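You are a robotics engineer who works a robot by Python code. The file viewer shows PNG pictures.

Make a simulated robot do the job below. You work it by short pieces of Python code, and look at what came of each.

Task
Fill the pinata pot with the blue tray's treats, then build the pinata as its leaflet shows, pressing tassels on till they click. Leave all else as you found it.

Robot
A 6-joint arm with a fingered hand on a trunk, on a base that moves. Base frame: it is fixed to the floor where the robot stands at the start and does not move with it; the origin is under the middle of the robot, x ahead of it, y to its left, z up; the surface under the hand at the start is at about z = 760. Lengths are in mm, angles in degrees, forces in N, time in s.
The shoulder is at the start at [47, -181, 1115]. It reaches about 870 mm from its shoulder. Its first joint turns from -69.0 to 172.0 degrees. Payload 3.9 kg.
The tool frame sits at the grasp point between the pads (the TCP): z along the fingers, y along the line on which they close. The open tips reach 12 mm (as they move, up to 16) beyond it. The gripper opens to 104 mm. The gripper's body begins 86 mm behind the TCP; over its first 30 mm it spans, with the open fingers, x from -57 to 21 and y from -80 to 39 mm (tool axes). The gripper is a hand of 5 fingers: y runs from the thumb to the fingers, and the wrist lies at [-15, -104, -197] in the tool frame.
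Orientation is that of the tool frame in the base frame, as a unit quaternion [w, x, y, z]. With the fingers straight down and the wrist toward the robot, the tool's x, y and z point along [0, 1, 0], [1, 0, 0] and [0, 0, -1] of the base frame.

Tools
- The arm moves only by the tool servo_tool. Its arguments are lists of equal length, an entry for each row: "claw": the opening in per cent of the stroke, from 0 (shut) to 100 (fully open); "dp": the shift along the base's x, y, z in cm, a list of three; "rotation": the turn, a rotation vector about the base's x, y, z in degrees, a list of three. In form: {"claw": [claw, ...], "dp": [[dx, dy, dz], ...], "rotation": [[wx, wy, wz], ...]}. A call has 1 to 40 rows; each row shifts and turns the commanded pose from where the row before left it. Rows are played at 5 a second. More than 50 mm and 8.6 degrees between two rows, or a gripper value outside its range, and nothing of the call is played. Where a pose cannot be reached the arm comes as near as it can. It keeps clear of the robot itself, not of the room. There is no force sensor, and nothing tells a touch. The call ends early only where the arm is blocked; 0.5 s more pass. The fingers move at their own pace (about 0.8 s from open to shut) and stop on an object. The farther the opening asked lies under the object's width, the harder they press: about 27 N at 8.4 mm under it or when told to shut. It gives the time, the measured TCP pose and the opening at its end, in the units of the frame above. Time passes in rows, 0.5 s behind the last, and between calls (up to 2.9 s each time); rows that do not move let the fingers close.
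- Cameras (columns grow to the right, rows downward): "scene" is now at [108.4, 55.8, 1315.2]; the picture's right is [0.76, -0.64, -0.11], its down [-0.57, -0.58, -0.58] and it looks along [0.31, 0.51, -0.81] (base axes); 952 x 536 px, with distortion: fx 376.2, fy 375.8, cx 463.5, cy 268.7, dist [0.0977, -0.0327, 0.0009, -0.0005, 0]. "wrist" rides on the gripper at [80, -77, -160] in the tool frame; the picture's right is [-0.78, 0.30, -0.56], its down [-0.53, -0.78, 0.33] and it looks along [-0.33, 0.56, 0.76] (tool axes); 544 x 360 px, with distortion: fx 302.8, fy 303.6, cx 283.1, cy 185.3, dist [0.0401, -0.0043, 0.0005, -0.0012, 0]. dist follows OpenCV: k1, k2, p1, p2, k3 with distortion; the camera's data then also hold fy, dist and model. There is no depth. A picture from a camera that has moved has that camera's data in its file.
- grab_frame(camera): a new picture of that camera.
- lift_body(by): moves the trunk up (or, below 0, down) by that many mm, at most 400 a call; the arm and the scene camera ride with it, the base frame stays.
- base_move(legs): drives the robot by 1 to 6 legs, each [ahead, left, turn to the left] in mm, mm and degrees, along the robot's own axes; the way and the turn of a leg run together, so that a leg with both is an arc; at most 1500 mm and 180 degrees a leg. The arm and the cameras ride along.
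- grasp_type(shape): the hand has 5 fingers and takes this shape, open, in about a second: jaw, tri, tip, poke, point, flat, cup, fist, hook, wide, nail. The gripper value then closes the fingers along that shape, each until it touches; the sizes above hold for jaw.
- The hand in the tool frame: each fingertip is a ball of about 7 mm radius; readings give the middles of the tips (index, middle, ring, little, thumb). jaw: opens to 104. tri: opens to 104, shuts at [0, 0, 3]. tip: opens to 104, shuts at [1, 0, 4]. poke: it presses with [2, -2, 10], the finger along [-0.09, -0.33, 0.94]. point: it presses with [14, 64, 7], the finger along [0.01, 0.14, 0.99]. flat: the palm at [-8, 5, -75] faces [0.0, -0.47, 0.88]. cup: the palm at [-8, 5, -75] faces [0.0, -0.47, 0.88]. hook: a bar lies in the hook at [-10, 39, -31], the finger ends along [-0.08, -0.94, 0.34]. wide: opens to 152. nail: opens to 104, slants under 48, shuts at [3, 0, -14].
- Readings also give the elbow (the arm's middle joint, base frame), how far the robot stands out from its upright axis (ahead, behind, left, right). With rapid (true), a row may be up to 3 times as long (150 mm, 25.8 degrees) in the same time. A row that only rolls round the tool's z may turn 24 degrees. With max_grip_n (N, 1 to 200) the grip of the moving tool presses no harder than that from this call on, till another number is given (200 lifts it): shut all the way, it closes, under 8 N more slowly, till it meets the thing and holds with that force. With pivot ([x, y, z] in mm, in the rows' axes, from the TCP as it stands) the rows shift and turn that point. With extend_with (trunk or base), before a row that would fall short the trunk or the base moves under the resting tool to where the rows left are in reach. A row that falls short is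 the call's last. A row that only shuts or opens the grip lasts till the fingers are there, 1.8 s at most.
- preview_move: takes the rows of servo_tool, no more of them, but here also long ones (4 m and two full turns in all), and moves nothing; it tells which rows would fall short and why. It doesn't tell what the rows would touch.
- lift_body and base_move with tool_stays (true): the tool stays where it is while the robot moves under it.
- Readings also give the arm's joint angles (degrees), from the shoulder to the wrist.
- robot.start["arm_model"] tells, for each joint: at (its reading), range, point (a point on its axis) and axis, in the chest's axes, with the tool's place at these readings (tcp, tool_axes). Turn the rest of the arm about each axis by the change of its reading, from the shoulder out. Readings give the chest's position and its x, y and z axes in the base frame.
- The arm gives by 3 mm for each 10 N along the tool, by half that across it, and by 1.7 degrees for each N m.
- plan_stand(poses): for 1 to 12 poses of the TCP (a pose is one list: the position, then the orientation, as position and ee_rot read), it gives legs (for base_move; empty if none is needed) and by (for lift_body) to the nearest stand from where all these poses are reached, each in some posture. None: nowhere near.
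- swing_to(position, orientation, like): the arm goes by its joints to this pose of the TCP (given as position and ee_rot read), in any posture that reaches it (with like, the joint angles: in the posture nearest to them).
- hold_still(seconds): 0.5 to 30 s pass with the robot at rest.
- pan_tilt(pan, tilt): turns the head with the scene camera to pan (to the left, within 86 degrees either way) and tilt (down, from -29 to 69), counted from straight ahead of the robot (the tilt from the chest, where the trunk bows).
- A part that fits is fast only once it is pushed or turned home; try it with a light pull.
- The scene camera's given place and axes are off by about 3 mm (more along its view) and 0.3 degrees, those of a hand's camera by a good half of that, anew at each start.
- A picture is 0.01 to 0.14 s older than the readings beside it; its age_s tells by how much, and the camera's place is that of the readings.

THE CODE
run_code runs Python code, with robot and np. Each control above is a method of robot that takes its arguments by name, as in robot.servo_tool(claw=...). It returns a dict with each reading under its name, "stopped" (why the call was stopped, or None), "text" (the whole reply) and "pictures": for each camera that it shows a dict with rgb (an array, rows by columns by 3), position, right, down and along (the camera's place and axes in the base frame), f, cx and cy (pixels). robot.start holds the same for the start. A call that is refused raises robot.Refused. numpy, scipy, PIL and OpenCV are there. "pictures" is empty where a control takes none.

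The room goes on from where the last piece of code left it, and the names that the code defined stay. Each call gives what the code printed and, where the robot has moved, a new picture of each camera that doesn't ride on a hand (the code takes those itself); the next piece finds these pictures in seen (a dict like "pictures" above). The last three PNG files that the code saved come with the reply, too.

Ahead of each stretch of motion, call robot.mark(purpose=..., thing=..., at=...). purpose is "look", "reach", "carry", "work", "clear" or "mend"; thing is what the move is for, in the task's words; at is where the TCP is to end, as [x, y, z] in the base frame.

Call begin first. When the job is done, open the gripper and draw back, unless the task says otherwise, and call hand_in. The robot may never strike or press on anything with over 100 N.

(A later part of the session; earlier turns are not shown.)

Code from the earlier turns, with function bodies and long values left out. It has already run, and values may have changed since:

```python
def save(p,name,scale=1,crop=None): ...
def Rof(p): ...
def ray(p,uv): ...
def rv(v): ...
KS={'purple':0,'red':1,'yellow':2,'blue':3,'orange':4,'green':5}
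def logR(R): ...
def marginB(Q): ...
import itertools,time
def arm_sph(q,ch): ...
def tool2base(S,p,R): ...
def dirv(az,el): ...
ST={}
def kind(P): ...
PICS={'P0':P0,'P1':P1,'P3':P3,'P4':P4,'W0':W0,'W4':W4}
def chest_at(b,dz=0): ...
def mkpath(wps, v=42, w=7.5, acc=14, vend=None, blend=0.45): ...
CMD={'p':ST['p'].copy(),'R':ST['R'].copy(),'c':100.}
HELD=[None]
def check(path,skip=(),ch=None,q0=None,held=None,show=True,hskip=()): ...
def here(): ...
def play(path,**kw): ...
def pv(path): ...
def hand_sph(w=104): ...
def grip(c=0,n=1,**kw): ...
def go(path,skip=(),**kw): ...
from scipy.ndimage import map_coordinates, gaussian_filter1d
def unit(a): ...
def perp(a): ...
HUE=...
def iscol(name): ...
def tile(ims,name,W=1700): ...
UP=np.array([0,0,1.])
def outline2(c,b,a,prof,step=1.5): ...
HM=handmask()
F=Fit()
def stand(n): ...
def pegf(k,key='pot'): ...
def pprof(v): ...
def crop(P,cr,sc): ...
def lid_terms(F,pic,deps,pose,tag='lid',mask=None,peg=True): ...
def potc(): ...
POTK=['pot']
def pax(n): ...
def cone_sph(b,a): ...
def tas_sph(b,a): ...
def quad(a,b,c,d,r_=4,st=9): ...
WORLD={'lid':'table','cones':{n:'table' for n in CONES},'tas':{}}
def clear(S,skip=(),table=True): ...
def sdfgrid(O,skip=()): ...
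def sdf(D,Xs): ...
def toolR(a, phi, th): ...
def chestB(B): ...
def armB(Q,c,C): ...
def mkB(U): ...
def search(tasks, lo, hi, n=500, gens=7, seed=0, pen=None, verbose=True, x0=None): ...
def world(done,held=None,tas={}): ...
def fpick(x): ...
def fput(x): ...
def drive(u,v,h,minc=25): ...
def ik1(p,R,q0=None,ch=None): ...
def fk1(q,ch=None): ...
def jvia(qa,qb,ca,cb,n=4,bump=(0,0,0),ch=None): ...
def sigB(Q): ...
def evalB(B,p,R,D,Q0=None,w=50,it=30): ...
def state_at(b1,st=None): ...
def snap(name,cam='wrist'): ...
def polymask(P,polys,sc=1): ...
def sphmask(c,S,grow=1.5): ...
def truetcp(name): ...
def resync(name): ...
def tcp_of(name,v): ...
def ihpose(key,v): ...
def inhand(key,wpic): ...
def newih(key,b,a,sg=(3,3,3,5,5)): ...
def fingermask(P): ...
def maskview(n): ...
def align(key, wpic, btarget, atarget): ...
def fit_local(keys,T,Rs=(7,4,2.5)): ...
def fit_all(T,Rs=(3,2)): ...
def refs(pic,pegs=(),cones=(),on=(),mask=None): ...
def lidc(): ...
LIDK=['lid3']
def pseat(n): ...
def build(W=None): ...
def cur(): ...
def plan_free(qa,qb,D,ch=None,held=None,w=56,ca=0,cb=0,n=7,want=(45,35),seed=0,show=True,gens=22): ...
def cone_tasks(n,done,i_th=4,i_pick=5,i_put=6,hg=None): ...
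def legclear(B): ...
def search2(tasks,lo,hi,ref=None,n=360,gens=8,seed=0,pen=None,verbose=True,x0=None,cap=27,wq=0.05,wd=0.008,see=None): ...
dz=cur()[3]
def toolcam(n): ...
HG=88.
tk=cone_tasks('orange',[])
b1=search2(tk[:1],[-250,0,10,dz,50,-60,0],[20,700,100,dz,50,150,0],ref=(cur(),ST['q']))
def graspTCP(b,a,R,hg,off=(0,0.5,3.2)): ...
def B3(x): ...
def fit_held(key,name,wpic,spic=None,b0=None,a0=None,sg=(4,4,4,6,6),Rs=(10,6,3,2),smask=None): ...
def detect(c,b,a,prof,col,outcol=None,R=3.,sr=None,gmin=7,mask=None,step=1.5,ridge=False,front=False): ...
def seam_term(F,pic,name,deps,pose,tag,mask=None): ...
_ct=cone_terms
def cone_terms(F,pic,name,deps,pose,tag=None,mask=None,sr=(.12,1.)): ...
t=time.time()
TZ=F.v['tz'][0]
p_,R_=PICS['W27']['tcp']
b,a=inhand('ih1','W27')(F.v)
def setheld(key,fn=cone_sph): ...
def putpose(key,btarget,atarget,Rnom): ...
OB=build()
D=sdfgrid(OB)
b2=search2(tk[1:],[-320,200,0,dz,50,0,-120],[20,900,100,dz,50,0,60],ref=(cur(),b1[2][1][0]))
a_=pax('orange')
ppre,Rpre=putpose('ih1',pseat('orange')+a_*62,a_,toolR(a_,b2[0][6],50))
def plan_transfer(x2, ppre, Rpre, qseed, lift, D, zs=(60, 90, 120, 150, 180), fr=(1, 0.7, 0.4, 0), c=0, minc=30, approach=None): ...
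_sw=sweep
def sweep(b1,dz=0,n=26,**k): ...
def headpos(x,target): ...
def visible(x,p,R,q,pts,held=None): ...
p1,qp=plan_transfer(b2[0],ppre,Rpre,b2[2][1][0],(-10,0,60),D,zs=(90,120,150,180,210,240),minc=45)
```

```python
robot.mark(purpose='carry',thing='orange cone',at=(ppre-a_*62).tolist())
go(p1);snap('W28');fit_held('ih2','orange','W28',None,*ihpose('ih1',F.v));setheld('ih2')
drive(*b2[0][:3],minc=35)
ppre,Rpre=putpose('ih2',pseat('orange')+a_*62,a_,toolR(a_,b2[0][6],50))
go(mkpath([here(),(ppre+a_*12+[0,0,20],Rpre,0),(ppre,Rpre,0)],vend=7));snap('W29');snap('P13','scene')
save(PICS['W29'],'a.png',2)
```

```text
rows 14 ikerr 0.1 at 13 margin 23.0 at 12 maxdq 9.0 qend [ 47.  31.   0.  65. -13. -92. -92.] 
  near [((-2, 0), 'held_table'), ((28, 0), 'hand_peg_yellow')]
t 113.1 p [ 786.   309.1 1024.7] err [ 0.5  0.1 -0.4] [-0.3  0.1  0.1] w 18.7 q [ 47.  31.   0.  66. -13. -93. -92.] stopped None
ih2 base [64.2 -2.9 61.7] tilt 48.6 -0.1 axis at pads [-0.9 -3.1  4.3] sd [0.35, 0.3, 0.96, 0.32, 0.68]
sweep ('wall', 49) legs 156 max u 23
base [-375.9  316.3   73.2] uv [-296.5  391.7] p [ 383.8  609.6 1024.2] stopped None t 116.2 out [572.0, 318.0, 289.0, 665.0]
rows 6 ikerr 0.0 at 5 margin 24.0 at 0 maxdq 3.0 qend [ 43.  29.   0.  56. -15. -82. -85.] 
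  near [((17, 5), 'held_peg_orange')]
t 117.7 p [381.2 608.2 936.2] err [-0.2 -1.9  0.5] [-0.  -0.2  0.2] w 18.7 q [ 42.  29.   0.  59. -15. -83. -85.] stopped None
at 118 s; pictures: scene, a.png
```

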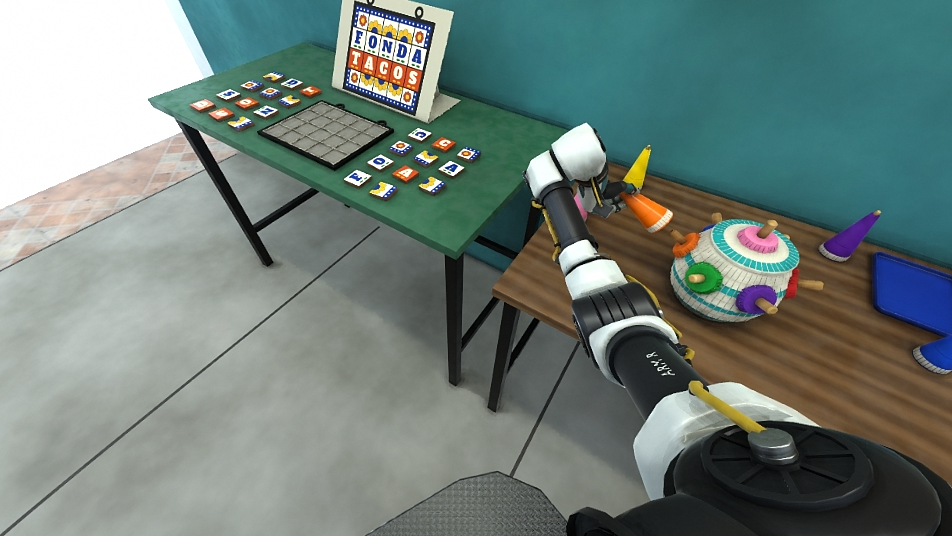

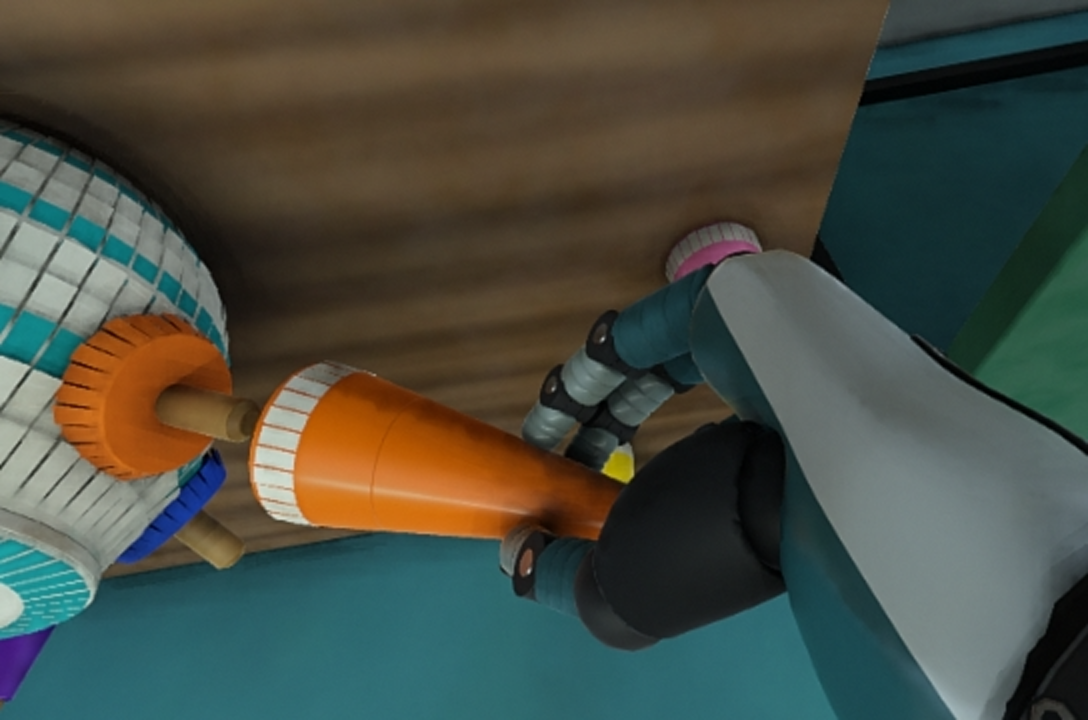

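```python
def offs(b,a,b0,a0):
    e1,e2=perp(a0);d=b-b0;return 'along %.1f side %.1f vert %.1f | tilt side %.1f vert %.1f'%(d@a0,d@e1,-d@e2,np.degrees(a@e1),-np.degrees(a@e2))
n0=len(F.T);refs('W29',['orange','blue']);refs('P13',['orange','green','purple','red','blue'],['purple'])
fit_held('ih3','orange','W29','P13',*ihpose('ih2',F.v));fit_all(F.T[n0:]);F.show('ih3','W29','P13','pot','wrist','scene')
print(offs(*inhand('ih3','W29')(F.v),pseat('orange'),a_),ihpose('ih3',F.v))
tile([F.view('W29',['held','peg'],5),F.view('P13',['held','peg'],6)],'a.png',1500)
```

```text
ih3 base [64.1 -2.2 61.3] tilt 48.5 0.0 axis at pads [-0.7 -2.2  4. ] sd [0.3, 0.24, 0.65, 0.28, 0.53]
ih3 [63.99, -2.27, 60.98, 0.1, 0.23] +- [0.42, 0.38, 0.88, 0.3, 0.6]
W29 [0.11, 0.12, 0.23, -0.03, -0.02, -0.03] +- [0.45, 0.44, 0.47, 0.07, 0.07, 0.08]
P13 [-0.01, 0.11, 0.09, 0.0, 0.01, -0.0] +- [0.47, 0.48, 0.52, 0.05, 0.04, 0.04]
pot [438.08, 380.43, 829.29, 222.96] +- [0.31, 0.27, 0.57, 0.04]
wrist [-1.52, 1.74, 3.44, -0.09, -0.13, 0.08] +- [0.32, 0.26, 0.38, 0.03, 0.03, 0.04]
scene [-1.58, -0.83, -6.55, -0.08, 0.03, -0.03] +- [0.41, 0.48, 0.49, 0.04, 0.04, 0.04]
along 61.3 side -0.5 vert 0.5 | tilt side -0.4 vert -0.1 (array([64. , -2.3, 61. ]), array([-0.7, -0. , -0.7]))
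at 118 s; pictures: a.png
```

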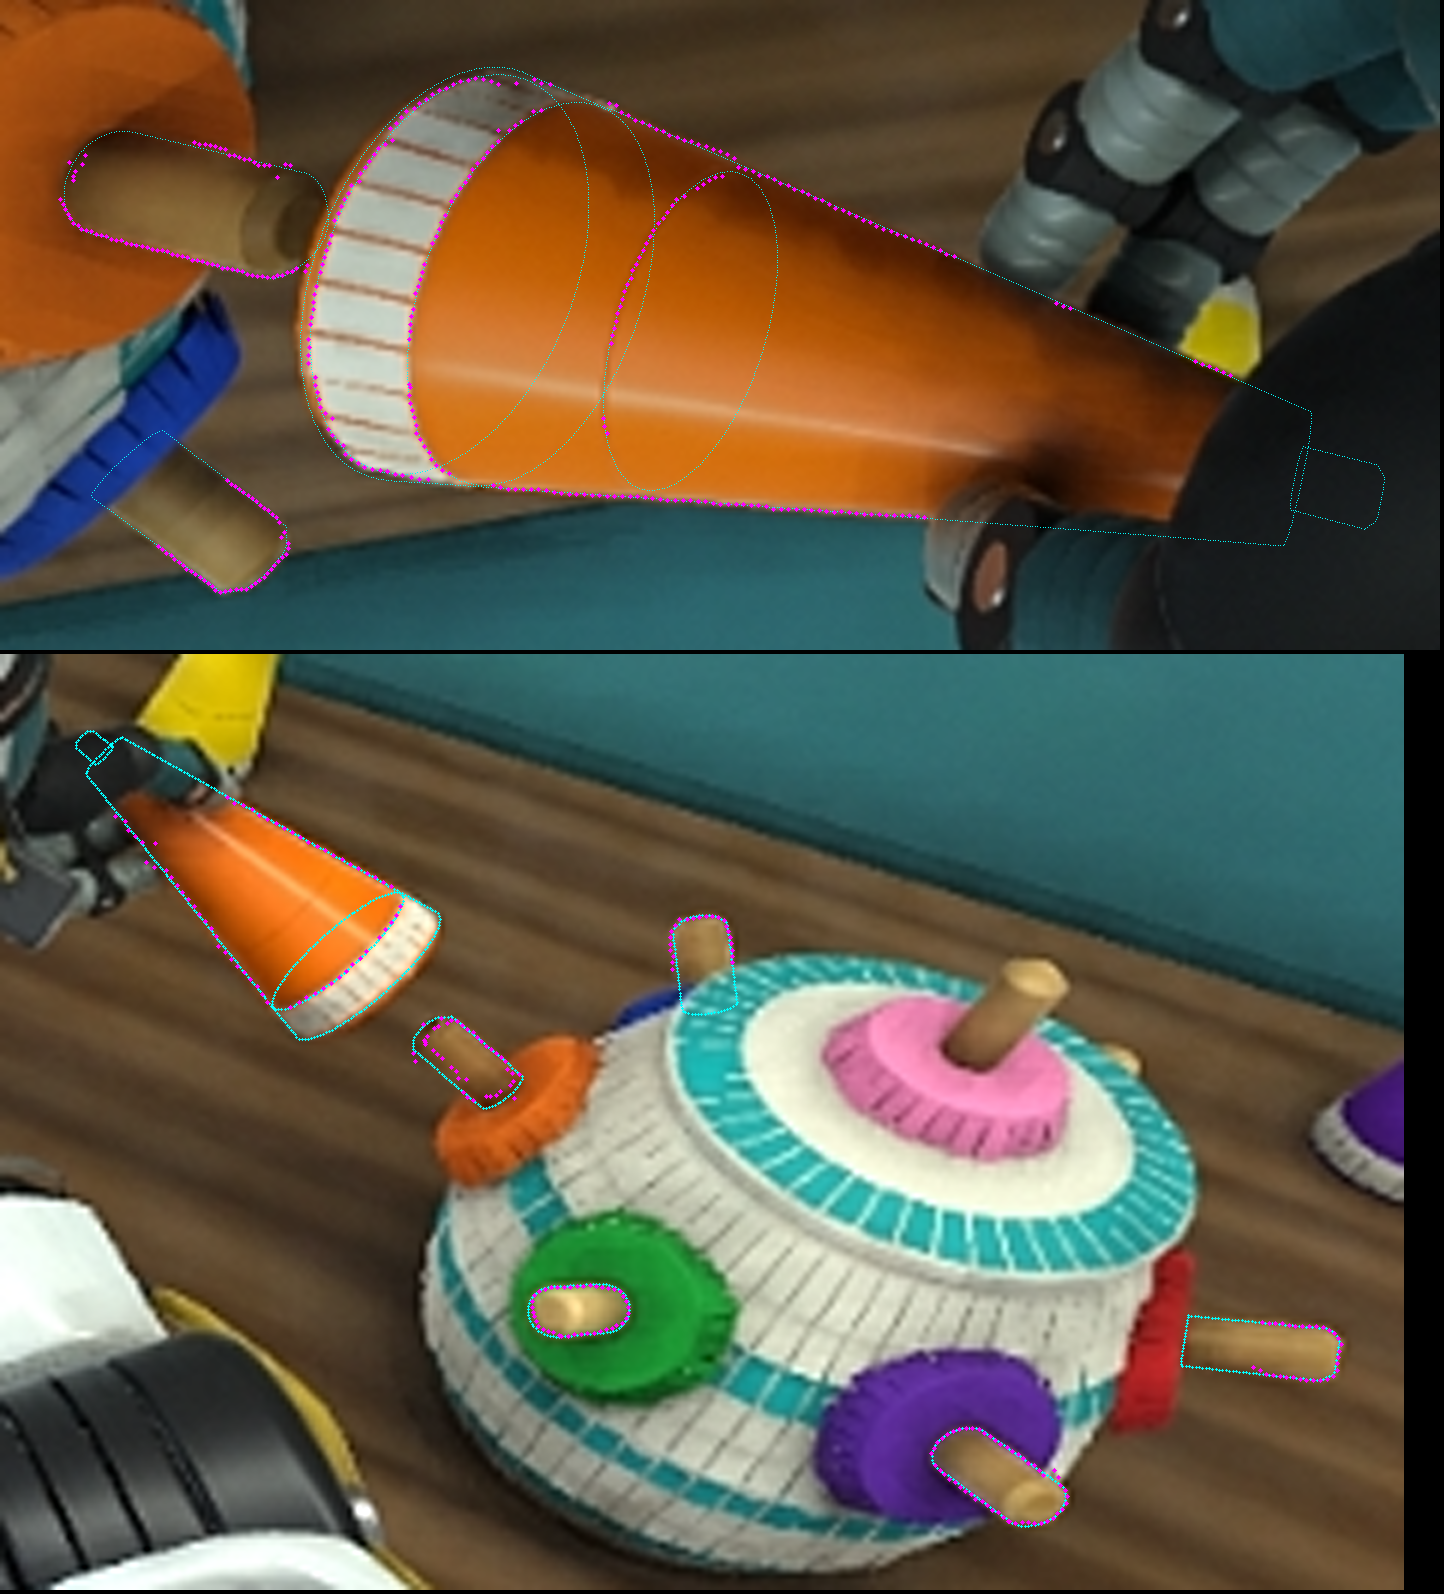

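```python
def line(n,key,wpic,Ls,c=0,axis=None,seat=None):
    a=pax(n) if axis is None else axis;s0=pseat(n) if seat is None else seat;o=[]
    for L in Ls: p,R=align(key,wpic,s0+a*L,a);o.append((p,R,c))
    return o
resync('W29');robot.mark(purpose='work',thing='orange cone',at=line('orange','ih3','W29',[2])[0][0].tolist())
play(line('orange','ih3','W29',[56,48,41,36,32,28,24,20]));snap('W30');snap('P14','scene');print(ST['r']['fingertips'])
n0=len(F.T);refs('W30',['blue']);refs('P14',['green','purple','red','blue'],['purple'])
fit_held('ih4','orange','W30','P14',*ihpose('ih3',F.v));fit_all(F.T[n0:],(3,));F.show('W30','P14')
print(offs(*inhand('ih4','W30')(F.v),pseat('orange'),a_))
tile([F.view('W30',['held','peg'],4),F.view('P14',['held','peg'],5)],'a.png',1500)
```

```text
true tcp [381.4 608.4 936.1] cmd [381.4 610.1 935.7] [ 0.  -0.1  0.2]
t 119.6 p [389.6 573.4 916.4] err [-1.2  1.2 -2. ] [-0.1  0.2 -0. ] w 18.6 q [ 35.  33.   0.  64. -10. -83. -83.] stopped None
[[9.6, 15.2, 4.7], [-9.4, 13.2, 4.9], [-24.7, -4.4, -66.0], [-37.6, -4.5, -70.8], [-0.2, -22.1, 3.1]]
ih4 base [62.2 -5.3 59.9] tilt 47.5 0.4 axis at pads [ 0.1 -4.8  3. ] sd [0.29, 0.24, 0.67, 0.29, 0.54]
W30 [0.03, -0.53, -0.0, -0.06, 0.01, -0.04] +- [0.43, 0.41, 0.49, 0.07, 0.07, 0.08]
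P14 [0.01, 0.16, 0.03, -0.01, 0.0, -0.01] +- [0.47, 0.48, 0.52, 0.05, 0.04, 0.04]
along 21.4 side -0.8 vert -0.6 | tilt side 0.1 vert -0.6
at 120 s; pictures: scene, a.png
```

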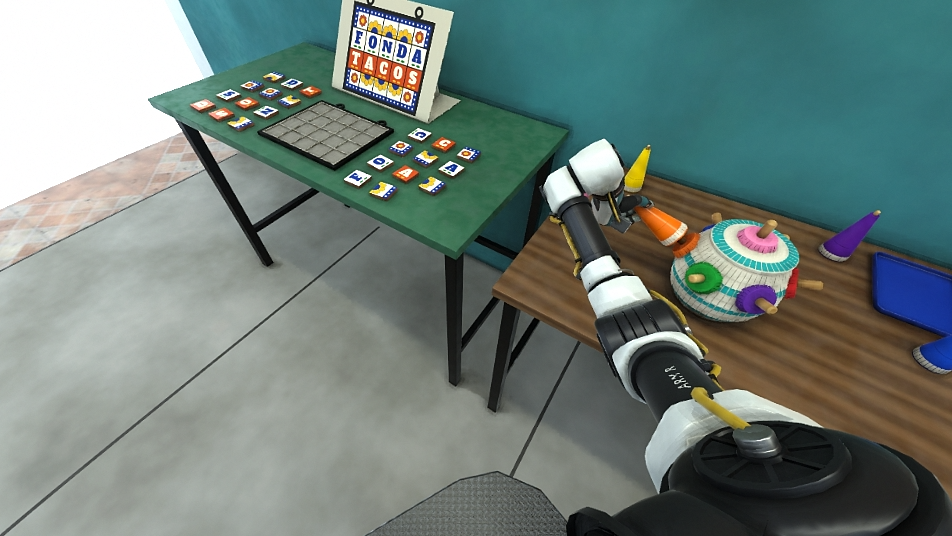

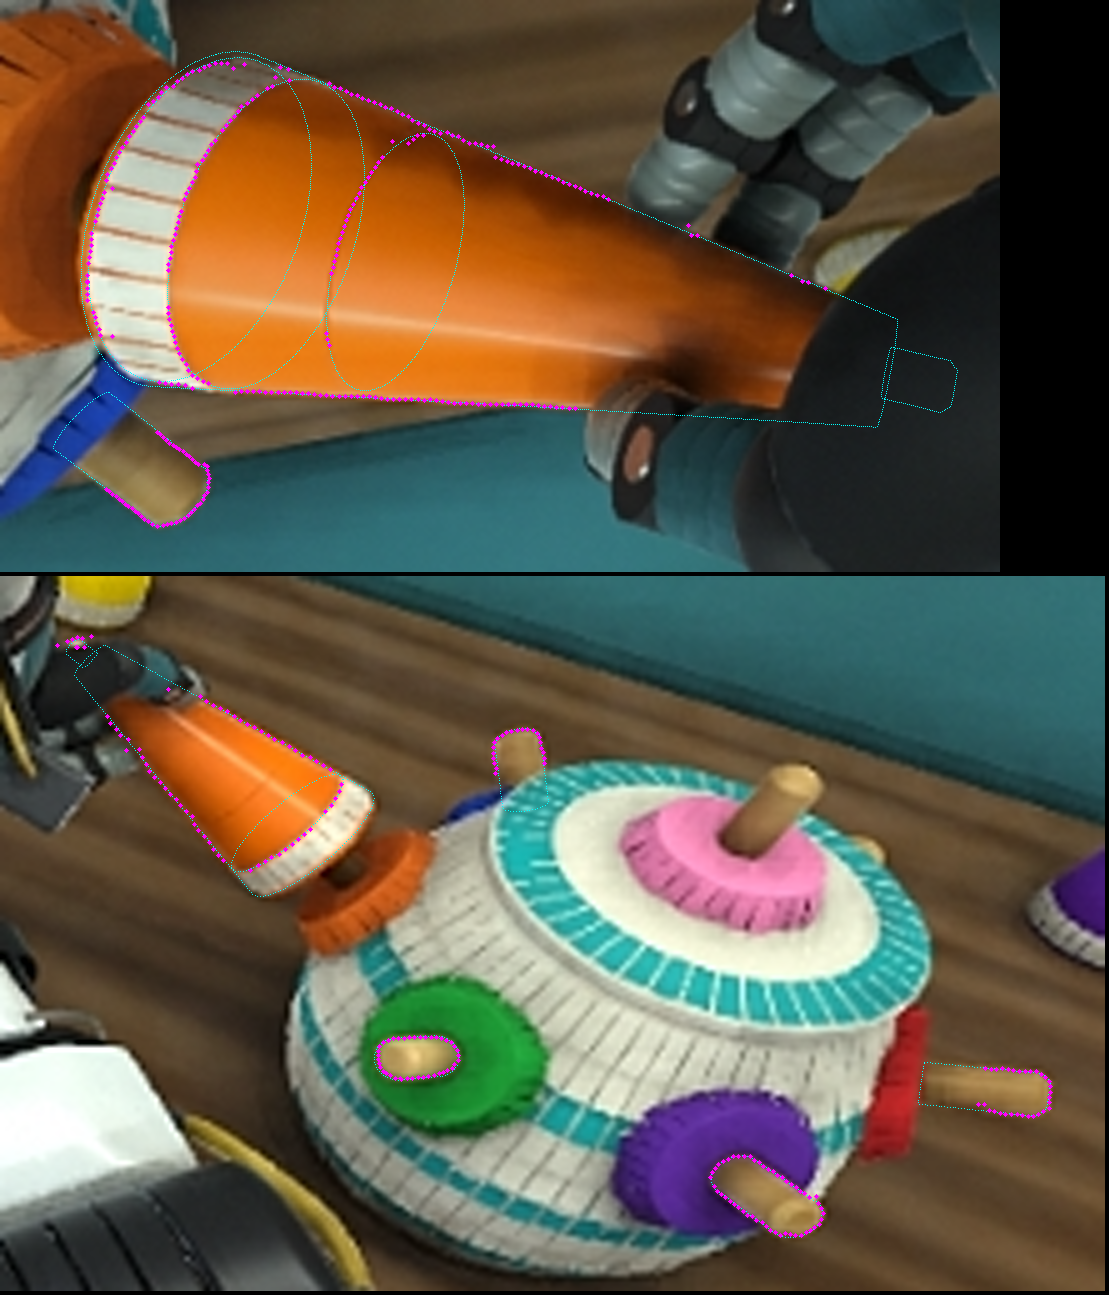

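```python
resync('W30')
play(line('orange','ih3','W30',[16,11,6,2,0,-2]));snap('W31');snap('P15','scene');print(ST['r']['fingertips'])
n0=len(F.T);refs('W31',['blue']);refs('P15',['green','purple','red','blue'],['purple'])
fit_held('ih5','orange','W31','P15',*ihpose('ih4',F.v));fit_all(F.T[n0:],(3,));F.show('W31','P15')
print(offs(*inhand('ih5','W31')(F.v),pseat('orange'),a_))
tile([F.view('W31',['held','peg'],4,pad=40),F.view('P15',['held','peg'],5)],'a.png',1500)
```

```text
true tcp [389.2 573.4 915.8] cmd [390.8 572.2 918.4] [-0.1  0.3 -0. ]
t 121.3 p [394.8 556.3 911. ] err [-0.6  3.6  1.5] [ 0.5 -0.   0.2] w 18.7 q [ 31.  36.   0.  67.  -6. -83. -82.] stopped None
[[9.6, 15.2, 4.7], [-9.4, 13.2, 4.9], [-24.7, -4.4, -66.0], [-37.6, -4.5, -70.8], [-0.4, -21.1, 2.9]]
ih5 base [63.3 -4.8 59.2] tilt 48.8 0.2 axis at pads [-0.3 -4.5  3.5] sd [0.29, 0.24, 0.66, 0.27, 0.53]
W31 [-0.09, -0.51, 0.11, -0.06, -0.0, -0.02] +- [0.42, 0.4, 0.49, 0.07, 0.07, 0.08]
P15 [-0.1, 0.19, 0.01, -0.02, 0.0, 0.0] +- [0.47, 0.48, 0.52, 0.05, 0.04, 0.04]
along 2.4 side -0.1 vert 0.6 | tilt side 0.8 vert 0.1
at 121 s; pictures: scene, a.png
```

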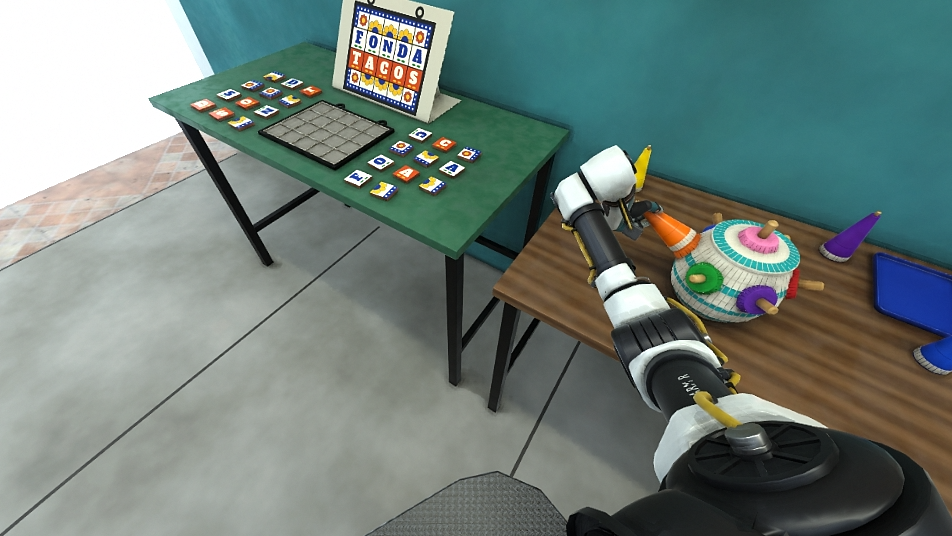

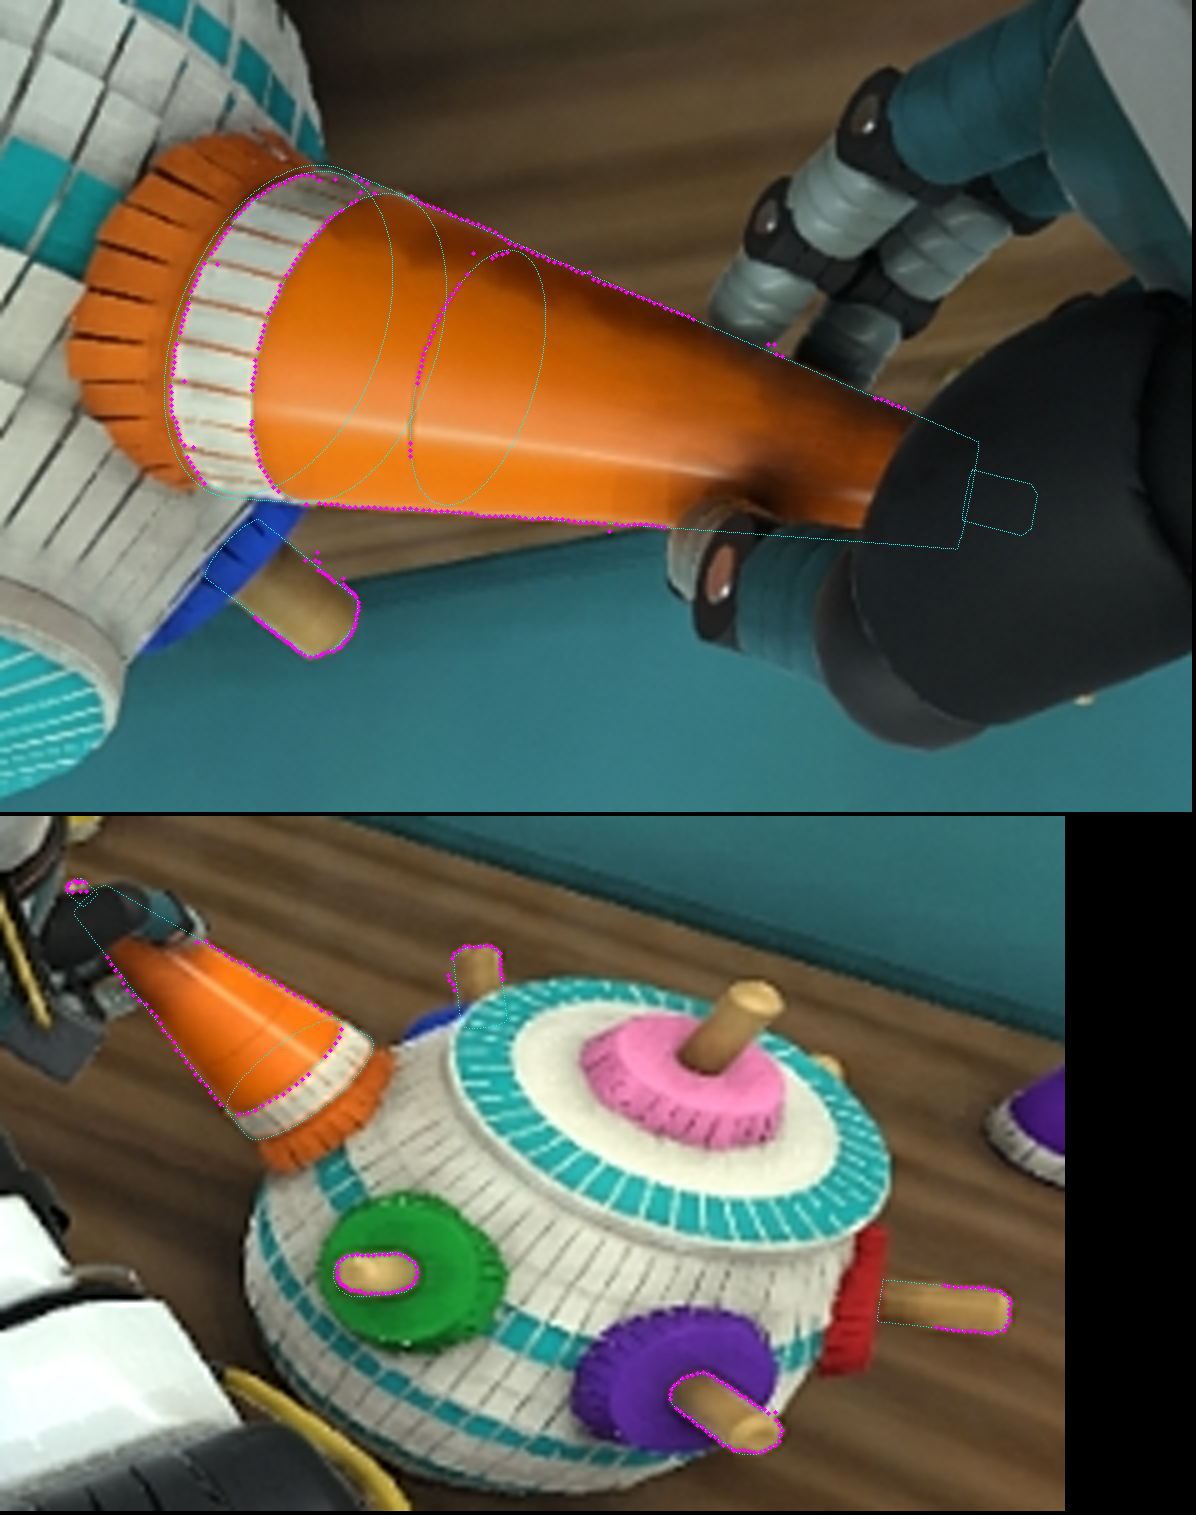

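```python
def check_cone(n,key,prev,w,p,wrefs,prefs,pcones,show=False):
    snap(w);snap(p,'scene');n0=len(F.T);refs(w,wrefs);refs(p,prefs,pcones)
    fit_held(key,n,w,p,*ihpose(prev,F.v));F.detect(3,F.T[n0:]);F.solve(3,[key,w,p],F.T[n0:]);F.detect(2,F.T[n0:]);F.solve(2,[key,w,p],F.T[n0:]);F.show(w,p)
    print(offs(*inhand(key,w)(F.v),pseat(n),pax(n)),'tcp err along',((tcp_of(w,F.v)[0]-CMD['p'])@pax(n)).round(1),PICS[w]['ft'][[0,1,4]].tolist())
h=here();play([(h[0]-a_*1.5,h[1],0),(h[0]-a_*3.2,h[1],0)])
check_cone('orange','ih6','ih5','W32','P16',['blue'],['green','purple','red','blue'],['purple'])
play([(h[0]+a_*d,h[1],0) for d in (0,3.5,6,8)])
check_cone('orange','ih7','ih5','W33','P17',['blue'],['green','purple','red','blue'],['purple'])
tile([crop(PICS[n],(40,150,200,330),4) for n in ('W31','W32','W33')],'a.png',2000)
```

```text
t 122.1 p [395.5 553.9 912. ] err [-0.6  4.1  3.9] [ 0.6 -0.   0.1] w 18.7 q [ 30.  36.   0.  67.  -6. -83. -82.] stopped None
ih6 base [63.8 -1.7 61.9] tilt 50.0 0.8 axis at pads [-2.5 -0.5  6.2] sd [0.3, 0.25, 0.65, 0.28, 0.55]
W32 [0.62, 0.39, 0.46, 0.01, -0.13, 0.04] +- [0.38, 0.35, 0.48, 0.07, 0.07, 0.08]
P16 [-0.96, -0.35, 0.29, -0.07, -0.01, -0.08] +- [0.46, 0.47, 0.52, 0.04, 0.03, 0.04]
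along 0.7 side 2.3 vert -0.0 | tilt side 1.2 vert -0.1 tcp err along 6.3 [[9.4, 16.5, 3.8], [-9.4, 13.2, 4.9], [-1.1, -20.8, 3.4]]
t 123.3 p [395.7 559.1 913.5] err [ 1.9 -0.6  0.6] [ 0.2  0.1 -0.2] w 18.6 q [ 32.  35.   0.  66.  -7. -83. -83.] stopped None
ih7 base [63.4 -1.4 61. ] tilt 48.7 -0.5 axis at pads [-1.  -2.2  4.4] sd [0.3, 0.24, 0.64, 0.27, 0.54]
W33 [-0.24, -0.17, 0.23, -0.06, 0.0, -0.04] +- [0.39, 0.35, 0.48, 0.07, 0.07, 0.08]
P17 [-0.88, -0.29, 0.3, -0.04, -0.01, -0.08] +- [0.45, 0.47, 0.52, 0.04, 0.03, 0.04]
along 5.3 side 1.6 vert -0.5 | tilt side 0.6 vert 0.7 tcp err along -1.1 [[9.4, 16.5, 3.8], [-9.4, 13.2, 4.9], [1.2, -21.2, 3.0]]
at 123 s; pictures: scene, a.png
```

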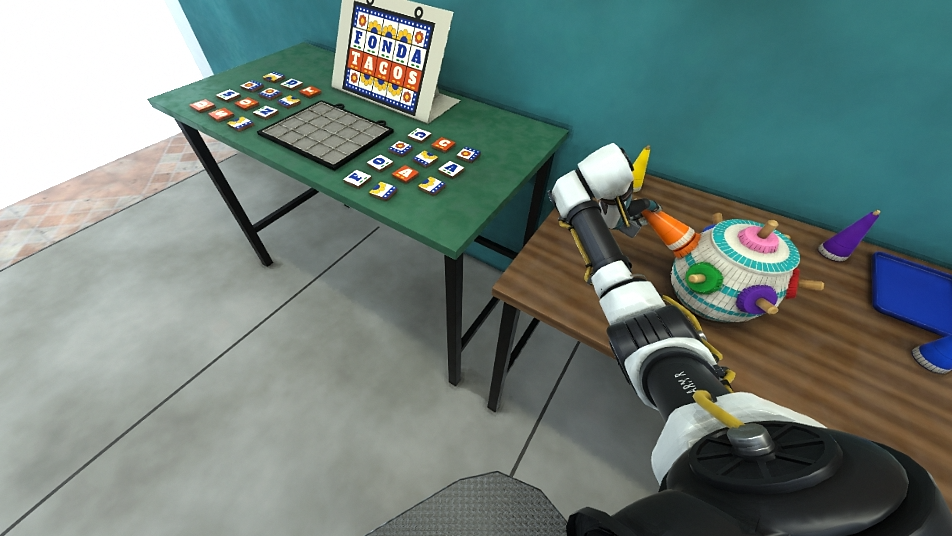

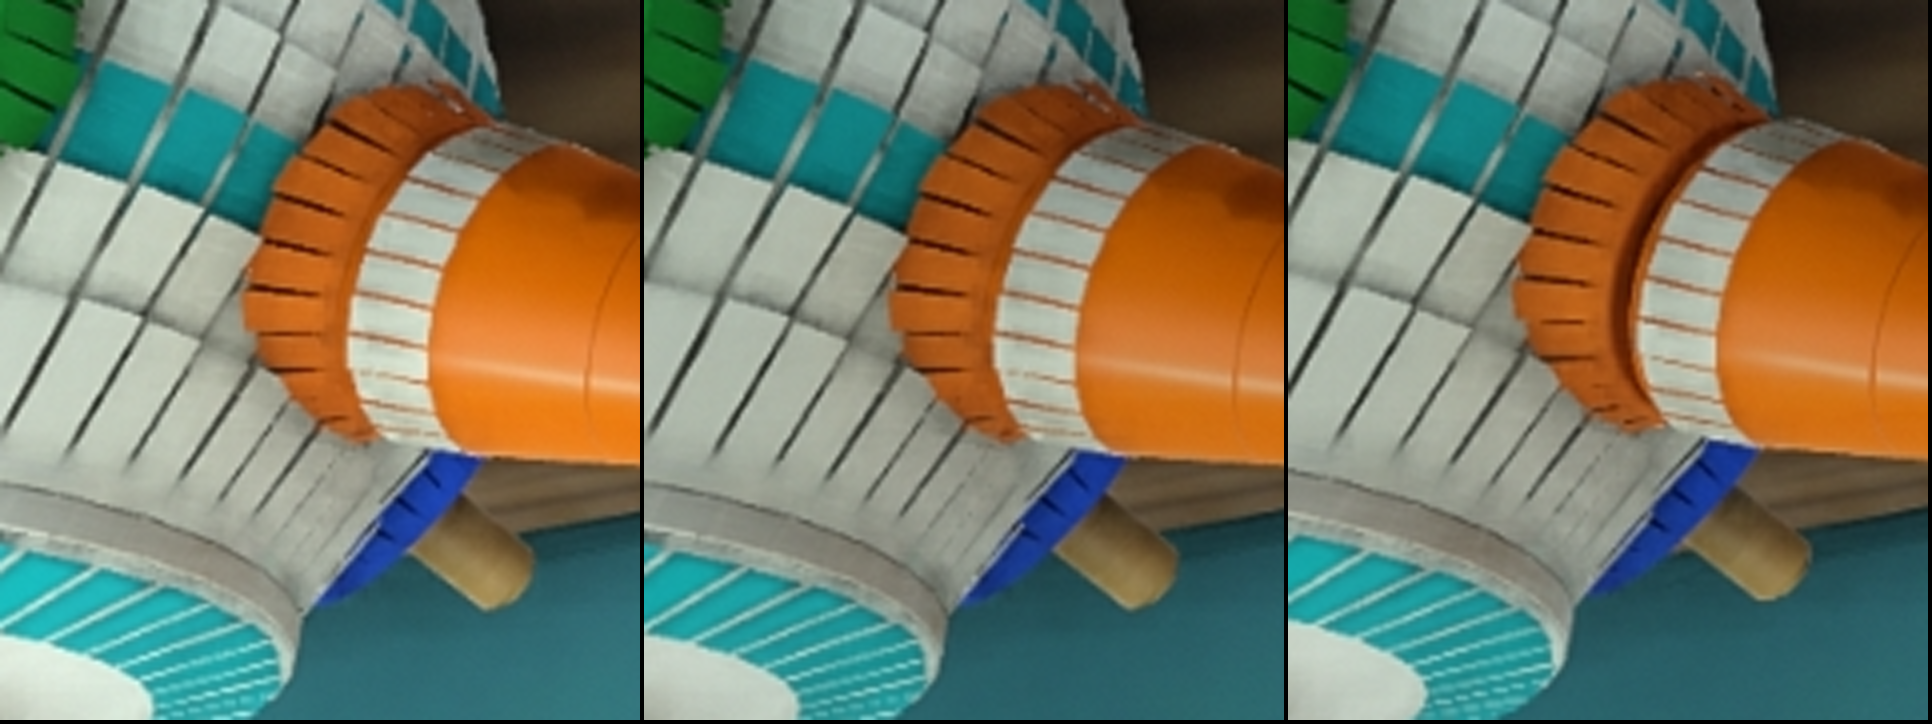

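```python
def newpot(key,sg=(4,4,.05,2)): F.par(key,F.v[POTK[0]],sg);POTK[0]=key
def drop(pics): F.T=[t for t in F.T if t['pic'] not in pics]
drop(['W32','P16','W33','P17'])
for k in ('W33','P17'): F.v[k]=np.zeros(6)
newpot('pot2');n0=len(F.T);refs('W33',['blue']);refs('P17',['green','purple','red','blue'],['purple'])
fit_held('ih7','orange','W33','P17',*ihpose('ih7',F.v));F.detect(3,F.T[n0:]);F.solve(3,['ih7','W33','P17','pot2'],F.T[n0:]);F.show('pot','pot2','P17');a_=pax('orange')
print(offs(*inhand('ih7','W33')(F.v),pseat('orange'),a_))
resync('W33');play(line('orange','ih7','W33',[3.5,1,-0.3]));snap('W34')
robot.mark(purpose='clear',thing='orange cone',at=(CMD['p']-CMD['R'][:,2]*60).tolist())
grip(50);snap('W35');snap('P18','scene');HELD[0]=None;WORLD['cones']['orange']='on';OB=build()
tile([crop(PICS[n],(40,150,360,330),3) for n in ('W34','W35')],'a.png',2000)
```

```text
ih7 base [63.4 -1.4 61. ] tilt 48.7 -0.5 axis at pads [-1.  -2.2  4.4] sd [0.3, 0.24, 0.64, 0.27, 0.54]
pot [438.13, 380.48, 829.61, 222.95] +- 
pot2 [438.79, 379.22, 829.61, 222.81] +- [0.52, 0.28, 0.05, 0.11]
P17 [-0.13, -0.04, 0.07, -0.02, -0.01, -0.04] +- [0.52, 0.51, 0.53, 0.05, 0.03, 0.05]
along 6.1 side 0.5 vert -0.3 | tilt side 0.3 vert 0.7
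true tcp [395.6 557.9 913.3] cmd [393.8 559.7 912.9] [ 0.2  0.1 -0.3]
t 124.1 p [395.1 554.7 913.5] err [-0.8  2.3  3.7] [ 0.1 -0.3  0.3] w 18.6 q [ 31.  35.   0.  67.  -8. -83. -83.] stopped None
t 125.4 p [395.5 553.5 910.7] err [-0.4  1.1  0.9] [-0.1 -0.4  0.4] w 52.2 q [ 31.  35.   0.  67.  -8. -83. -83.] stopped None
at 125 s; pictures: scene, a.png
```

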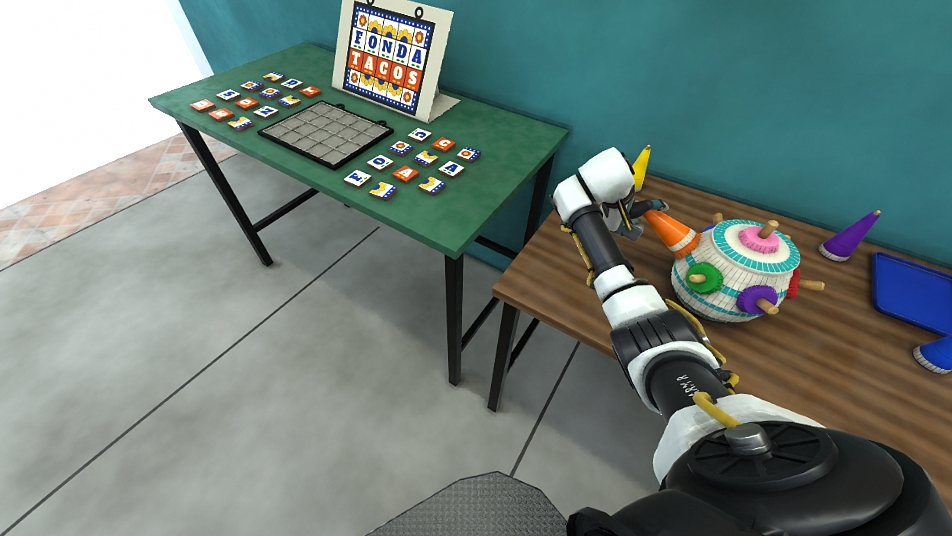

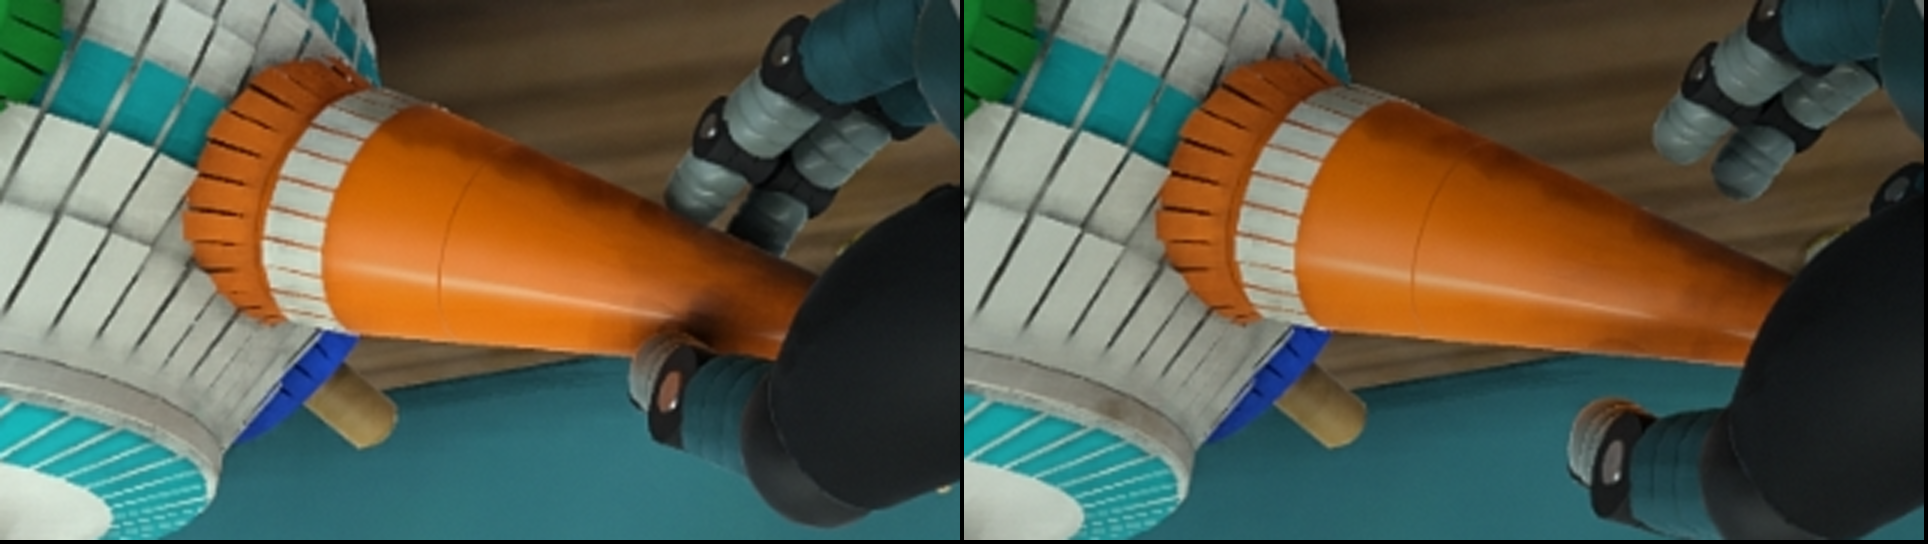

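```python
def pegframe(n,v,key=None):
    key=key or POTK[0]
    if n=='pink': return v[LIDK[0]]+UP*v['ls'][2],UP
    a=dirv(v[key][3]+60*KS[n],v['el'][0]);return v[key][:3]+a*v['ps'][1],a
ONK={}
def onpose(n,okey,key=None):
    key=key or POTK[0];lk=LIDK[0]
    def fn(v):
        s0,a=(v[lk]+UP*v['ls'][2],UP) if n=='pink' else pegframe(n,v,key);e1,e2=perp(a);x=v[okey]
        return s0+a*x[0]+e1*x[1]-e2*x[2],unit(a+np.radians(x[3])*e1-np.radians(x[4])*e2)
    return fn
def newon(n,x=None,sg=(1.5,.7,.7,1.5,1.5)):
    k='on_%s%d'%(n,len([k for k in F.v if k.startswith('on_'+n)]));F.par(k,(F.v[ONK[n]] if n in ONK else [2,0,0,0,0]) if x is None else x,sg);ONK[n]=k;return k
def on_terms(pic,names,mask=None):
    for n in names: cone_terms(F,pic,n,[ONK[n],LIDK[0] if n=='pink' else POTK[0]]+(['ls'] if n=='pink' else ['el','ps']),onpose(n,ONK[n]),'on_'+n,mask=mask)
newon('orange');n0=len(F.T);refs('W35',['blue']);refs('P18',['green','purple','red','blue'],['purple']);on_terms('W35',['orange'],fingermask(PICS['W35']));on_terms('P18',['orange'])
fit_local(['on_orange0','W35','P18'],F.T[n0:]);fit_all(F.T[n0:],(2,));F.show('on_orange0','pot2')
tk=cone_tasks('yellow',['orange'])
b1=search2(tk[:1],[-250,200,10,dz,50,-60,0],[20,800,100,dz,50,150,0],ref=(cur(),ST['q']))
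b2=search2(tk[1:],[-300,-100,0,dz,50,0,-30],[20,600,100,dz,50,0,170],ref=(b1[0],b1[2][1][0]))
b3=search2(tk,[-150,100,30,dz-70,45,40,30],[20,600,100,dz+60,55,150,150],ref=(cur(),ST['q']))
```

```text
on_orange0 [2.22, -0.23, -0.8, 0.79, -0.09] +- [0.49, 0.52, 0.28, 0.59, 0.31]
pot2 [438.72, 379.26, 829.61, 222.76] +- [0.53, 0.28, 0.05, 0.08]
x [-40.0, 384.0, 65.0, 109.0, 50.0, 106.0, 0.0] score 25.8
     q [37, 34, 0, 46, 53, -36, -95] margin,arm,hand (28.0, 60.0, 72.0)
     q [35, 38, 0, 62, 45, -47, -80] margin,arm,hand (39.0, 70.0, 74.0)
x [-2.0, 287.0, 52.0, 109.0, 50.0, 0.0, 95.0] score 26.7
     q [8, 66, 0, 79, 99, -68, -33] margin,arm,hand (36.0, 90.0, 46.0)
     q [32, 58, 0, 57, 86, -85, -43] margin,arm,hand (30.0, 90.0, 106.0)
x [14.0, 350.0, 55.0, 121.0, 50.0, 113.0, 74.0] score 20.7
     q [43, 18, 0, 45, 48, -41, -105] margin,arm,hand (24.0, 50.0, 57.0)
     q [42, 20, 0, 62, 40, -53, -91] margin,arm,hand (26.0, 57.0, 73.0)
     q [-1, 75, 0, 81, 94, -71, -17] margin,arm,hand (24.0, 90.0, 46.0)
     q [28, 62, 0, 59, 75, -91, -30] margin,arm,hand (24.0, 90.0, 94.0)
at 125 s; pictures: none, as the robot has not moved
```

```python
bY=search2(tk,[-60,250,45,dz,50,90,50],[20,450,70,dz,50,130,100],ref=(cur(),ST['q']),x0=[14,350,55,dz,50,113,74])
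GOFF=(0,-2.2,3.2)
def pickposes(n,x,hg=None):
    R=toolR(UP,x[5],x[4]);g=graspTCP(np.r_[F.v['c_'+n],TZ],UP,R,hg or HG,GOFF);return g,R,g-R[:,2]*35+[0,0,45]
g,Rk,pre=pickposes('yellow',bY[0]);D=sdfgrid(OB)
p1,qp=plan_transfer(bY[0],pre,Rk,bY[2][1][0],-CMD['R'][:,2]*45+a_*10,D,zs=(60,90,120,150,180,210,240),fr=(1,.8,.6,.4,.2,0),c=52,minc=45);check(p1);pv(p1)
```

```text
x [17.0, 374.0, 51.0, 109.0, 50.0, 121.0, 85.0] score 21.4
     q [46, 19, 0, 41, 57, -49, -119] margin,arm,hand (25.0, 47.0, 45.0)
     q [45, 20, 0, 60, 50, -60, -103] margin,arm,hand (26.0, 53.0, 69.0)
     q [-1, 75, 0, 78, 105, -68, -32] margin,arm,hand (25.0, 90.0, 46.0)
     q [31, 62, 0, 55, 83, -91, -42] margin,arm,hand (24.0, 90.0, 100.0)
[(522, 0.6, 150, 45), (539, 0.8, 150, 46), (550, 0.4, 180, 52), (570, 0.2, 180, 45), (614, 1, 150, 49), (711, 0, 210, 52)]
free: cost,arm,hand,margin,sig,len,rot [377, 90, 33, 25, 107, 231, 48]
mid [255.8 774.9 995.8] after drive [693.3 549.5 995.8]
rows 11 ikerr 0.1 at 10 margin 25.0 at 4 maxdq 6.0 qend [ 46.  28.   0.  79.  26. -88. -89.] 
  near [((10, 0), 'hand_cone_orange')]
preview: every row is in reach
fingertips at the last pose, as now bent (base frame): [[235.0, 792.0, 975.0], [241.0, 805.0, 986.0], [228.0, 778.0, 1053.0], [227.0, 784.0, 1065.0], [278.0, 755.0, 1011.0]]
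at 125 s; pictures: scene
```

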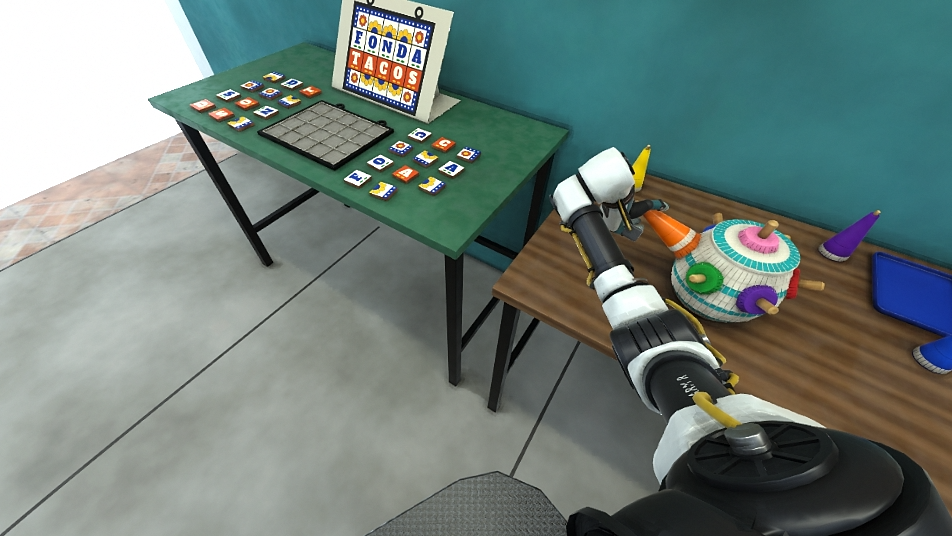

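```python
def arrive(pre,R,qseed,D,c,via_pt=None,vend=8,skip=()):
    qb,e=ik1(pre if via_pt is None else via_pt,R,qseed);assert e<1,'ik pre'
    via=plan_free(ST['q'],qb,D,held=HELD[0],ca=CMD['c'],cb=c,n=5) if np.abs(qb-ST['q']).max()>12 else []
    return go(mkpath([here()]+via+([(via_pt,R,c)] if via_pt is not None else [])+[(pre,R,c)],w=8.2,vend=vend),skip)
go(p1);robot.mark(purpose='reach',thing='yellow cone',at=g.tolist())
drive(*bY[0][:3],minc=35);arrive(pre,Rk,qp,D,54)
snap('W36');snap('P19','scene');save(PICS['W36'],'a.png',2)
```

```text
rows 11 ikerr 0.1 at 10 margin 25.0 at 4 maxdq 6.0 qend [ 46.  28.   0.  79.  26. -88. -89.] 
  near [((10, 0), 'hand_cone_orange')]
t 128.0 p [254.6 776.4 997.2] err [-1.2  1.5  1.4] [-0.  -0.1 -0. ] w 53.6 q [ 46.  27.   0.  80.  25. -89. -88.] stopped None
sweep ('peg_pink', 46) legs 10 max u 17
base [-69.6 374.6  50.5] uv [ 15.1 380.7] p [692.3 550.5 998.8] stopped None t 130.8 out [657.0, 314.0, 289.0, 514.0]
free: cost,arm,hand,margin,sig,len,rot [291, 34, 39, 26, 103, 177, 33]
rows 9 ikerr 0.1 at 8 margin 27.0 at 5 maxdq 6.0 qend [ 41.  21.   0.  71.  49. -60. -98.] 
  near [((34, 8), 'arm_peg_pink'), ((38, 8), 'arm_lid'), ((39, 8), 'hand_cone_yellow')]
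t 133.0 p [649.2 691.  917.3] err [ 0.9 -0.6 -1.9] [-0.   0.2  0. ] w 54.8 q [ 41.  21.   0.  72.  49. -60. -98.] stopped None
at 133 s; pictures: scene, a.png
```

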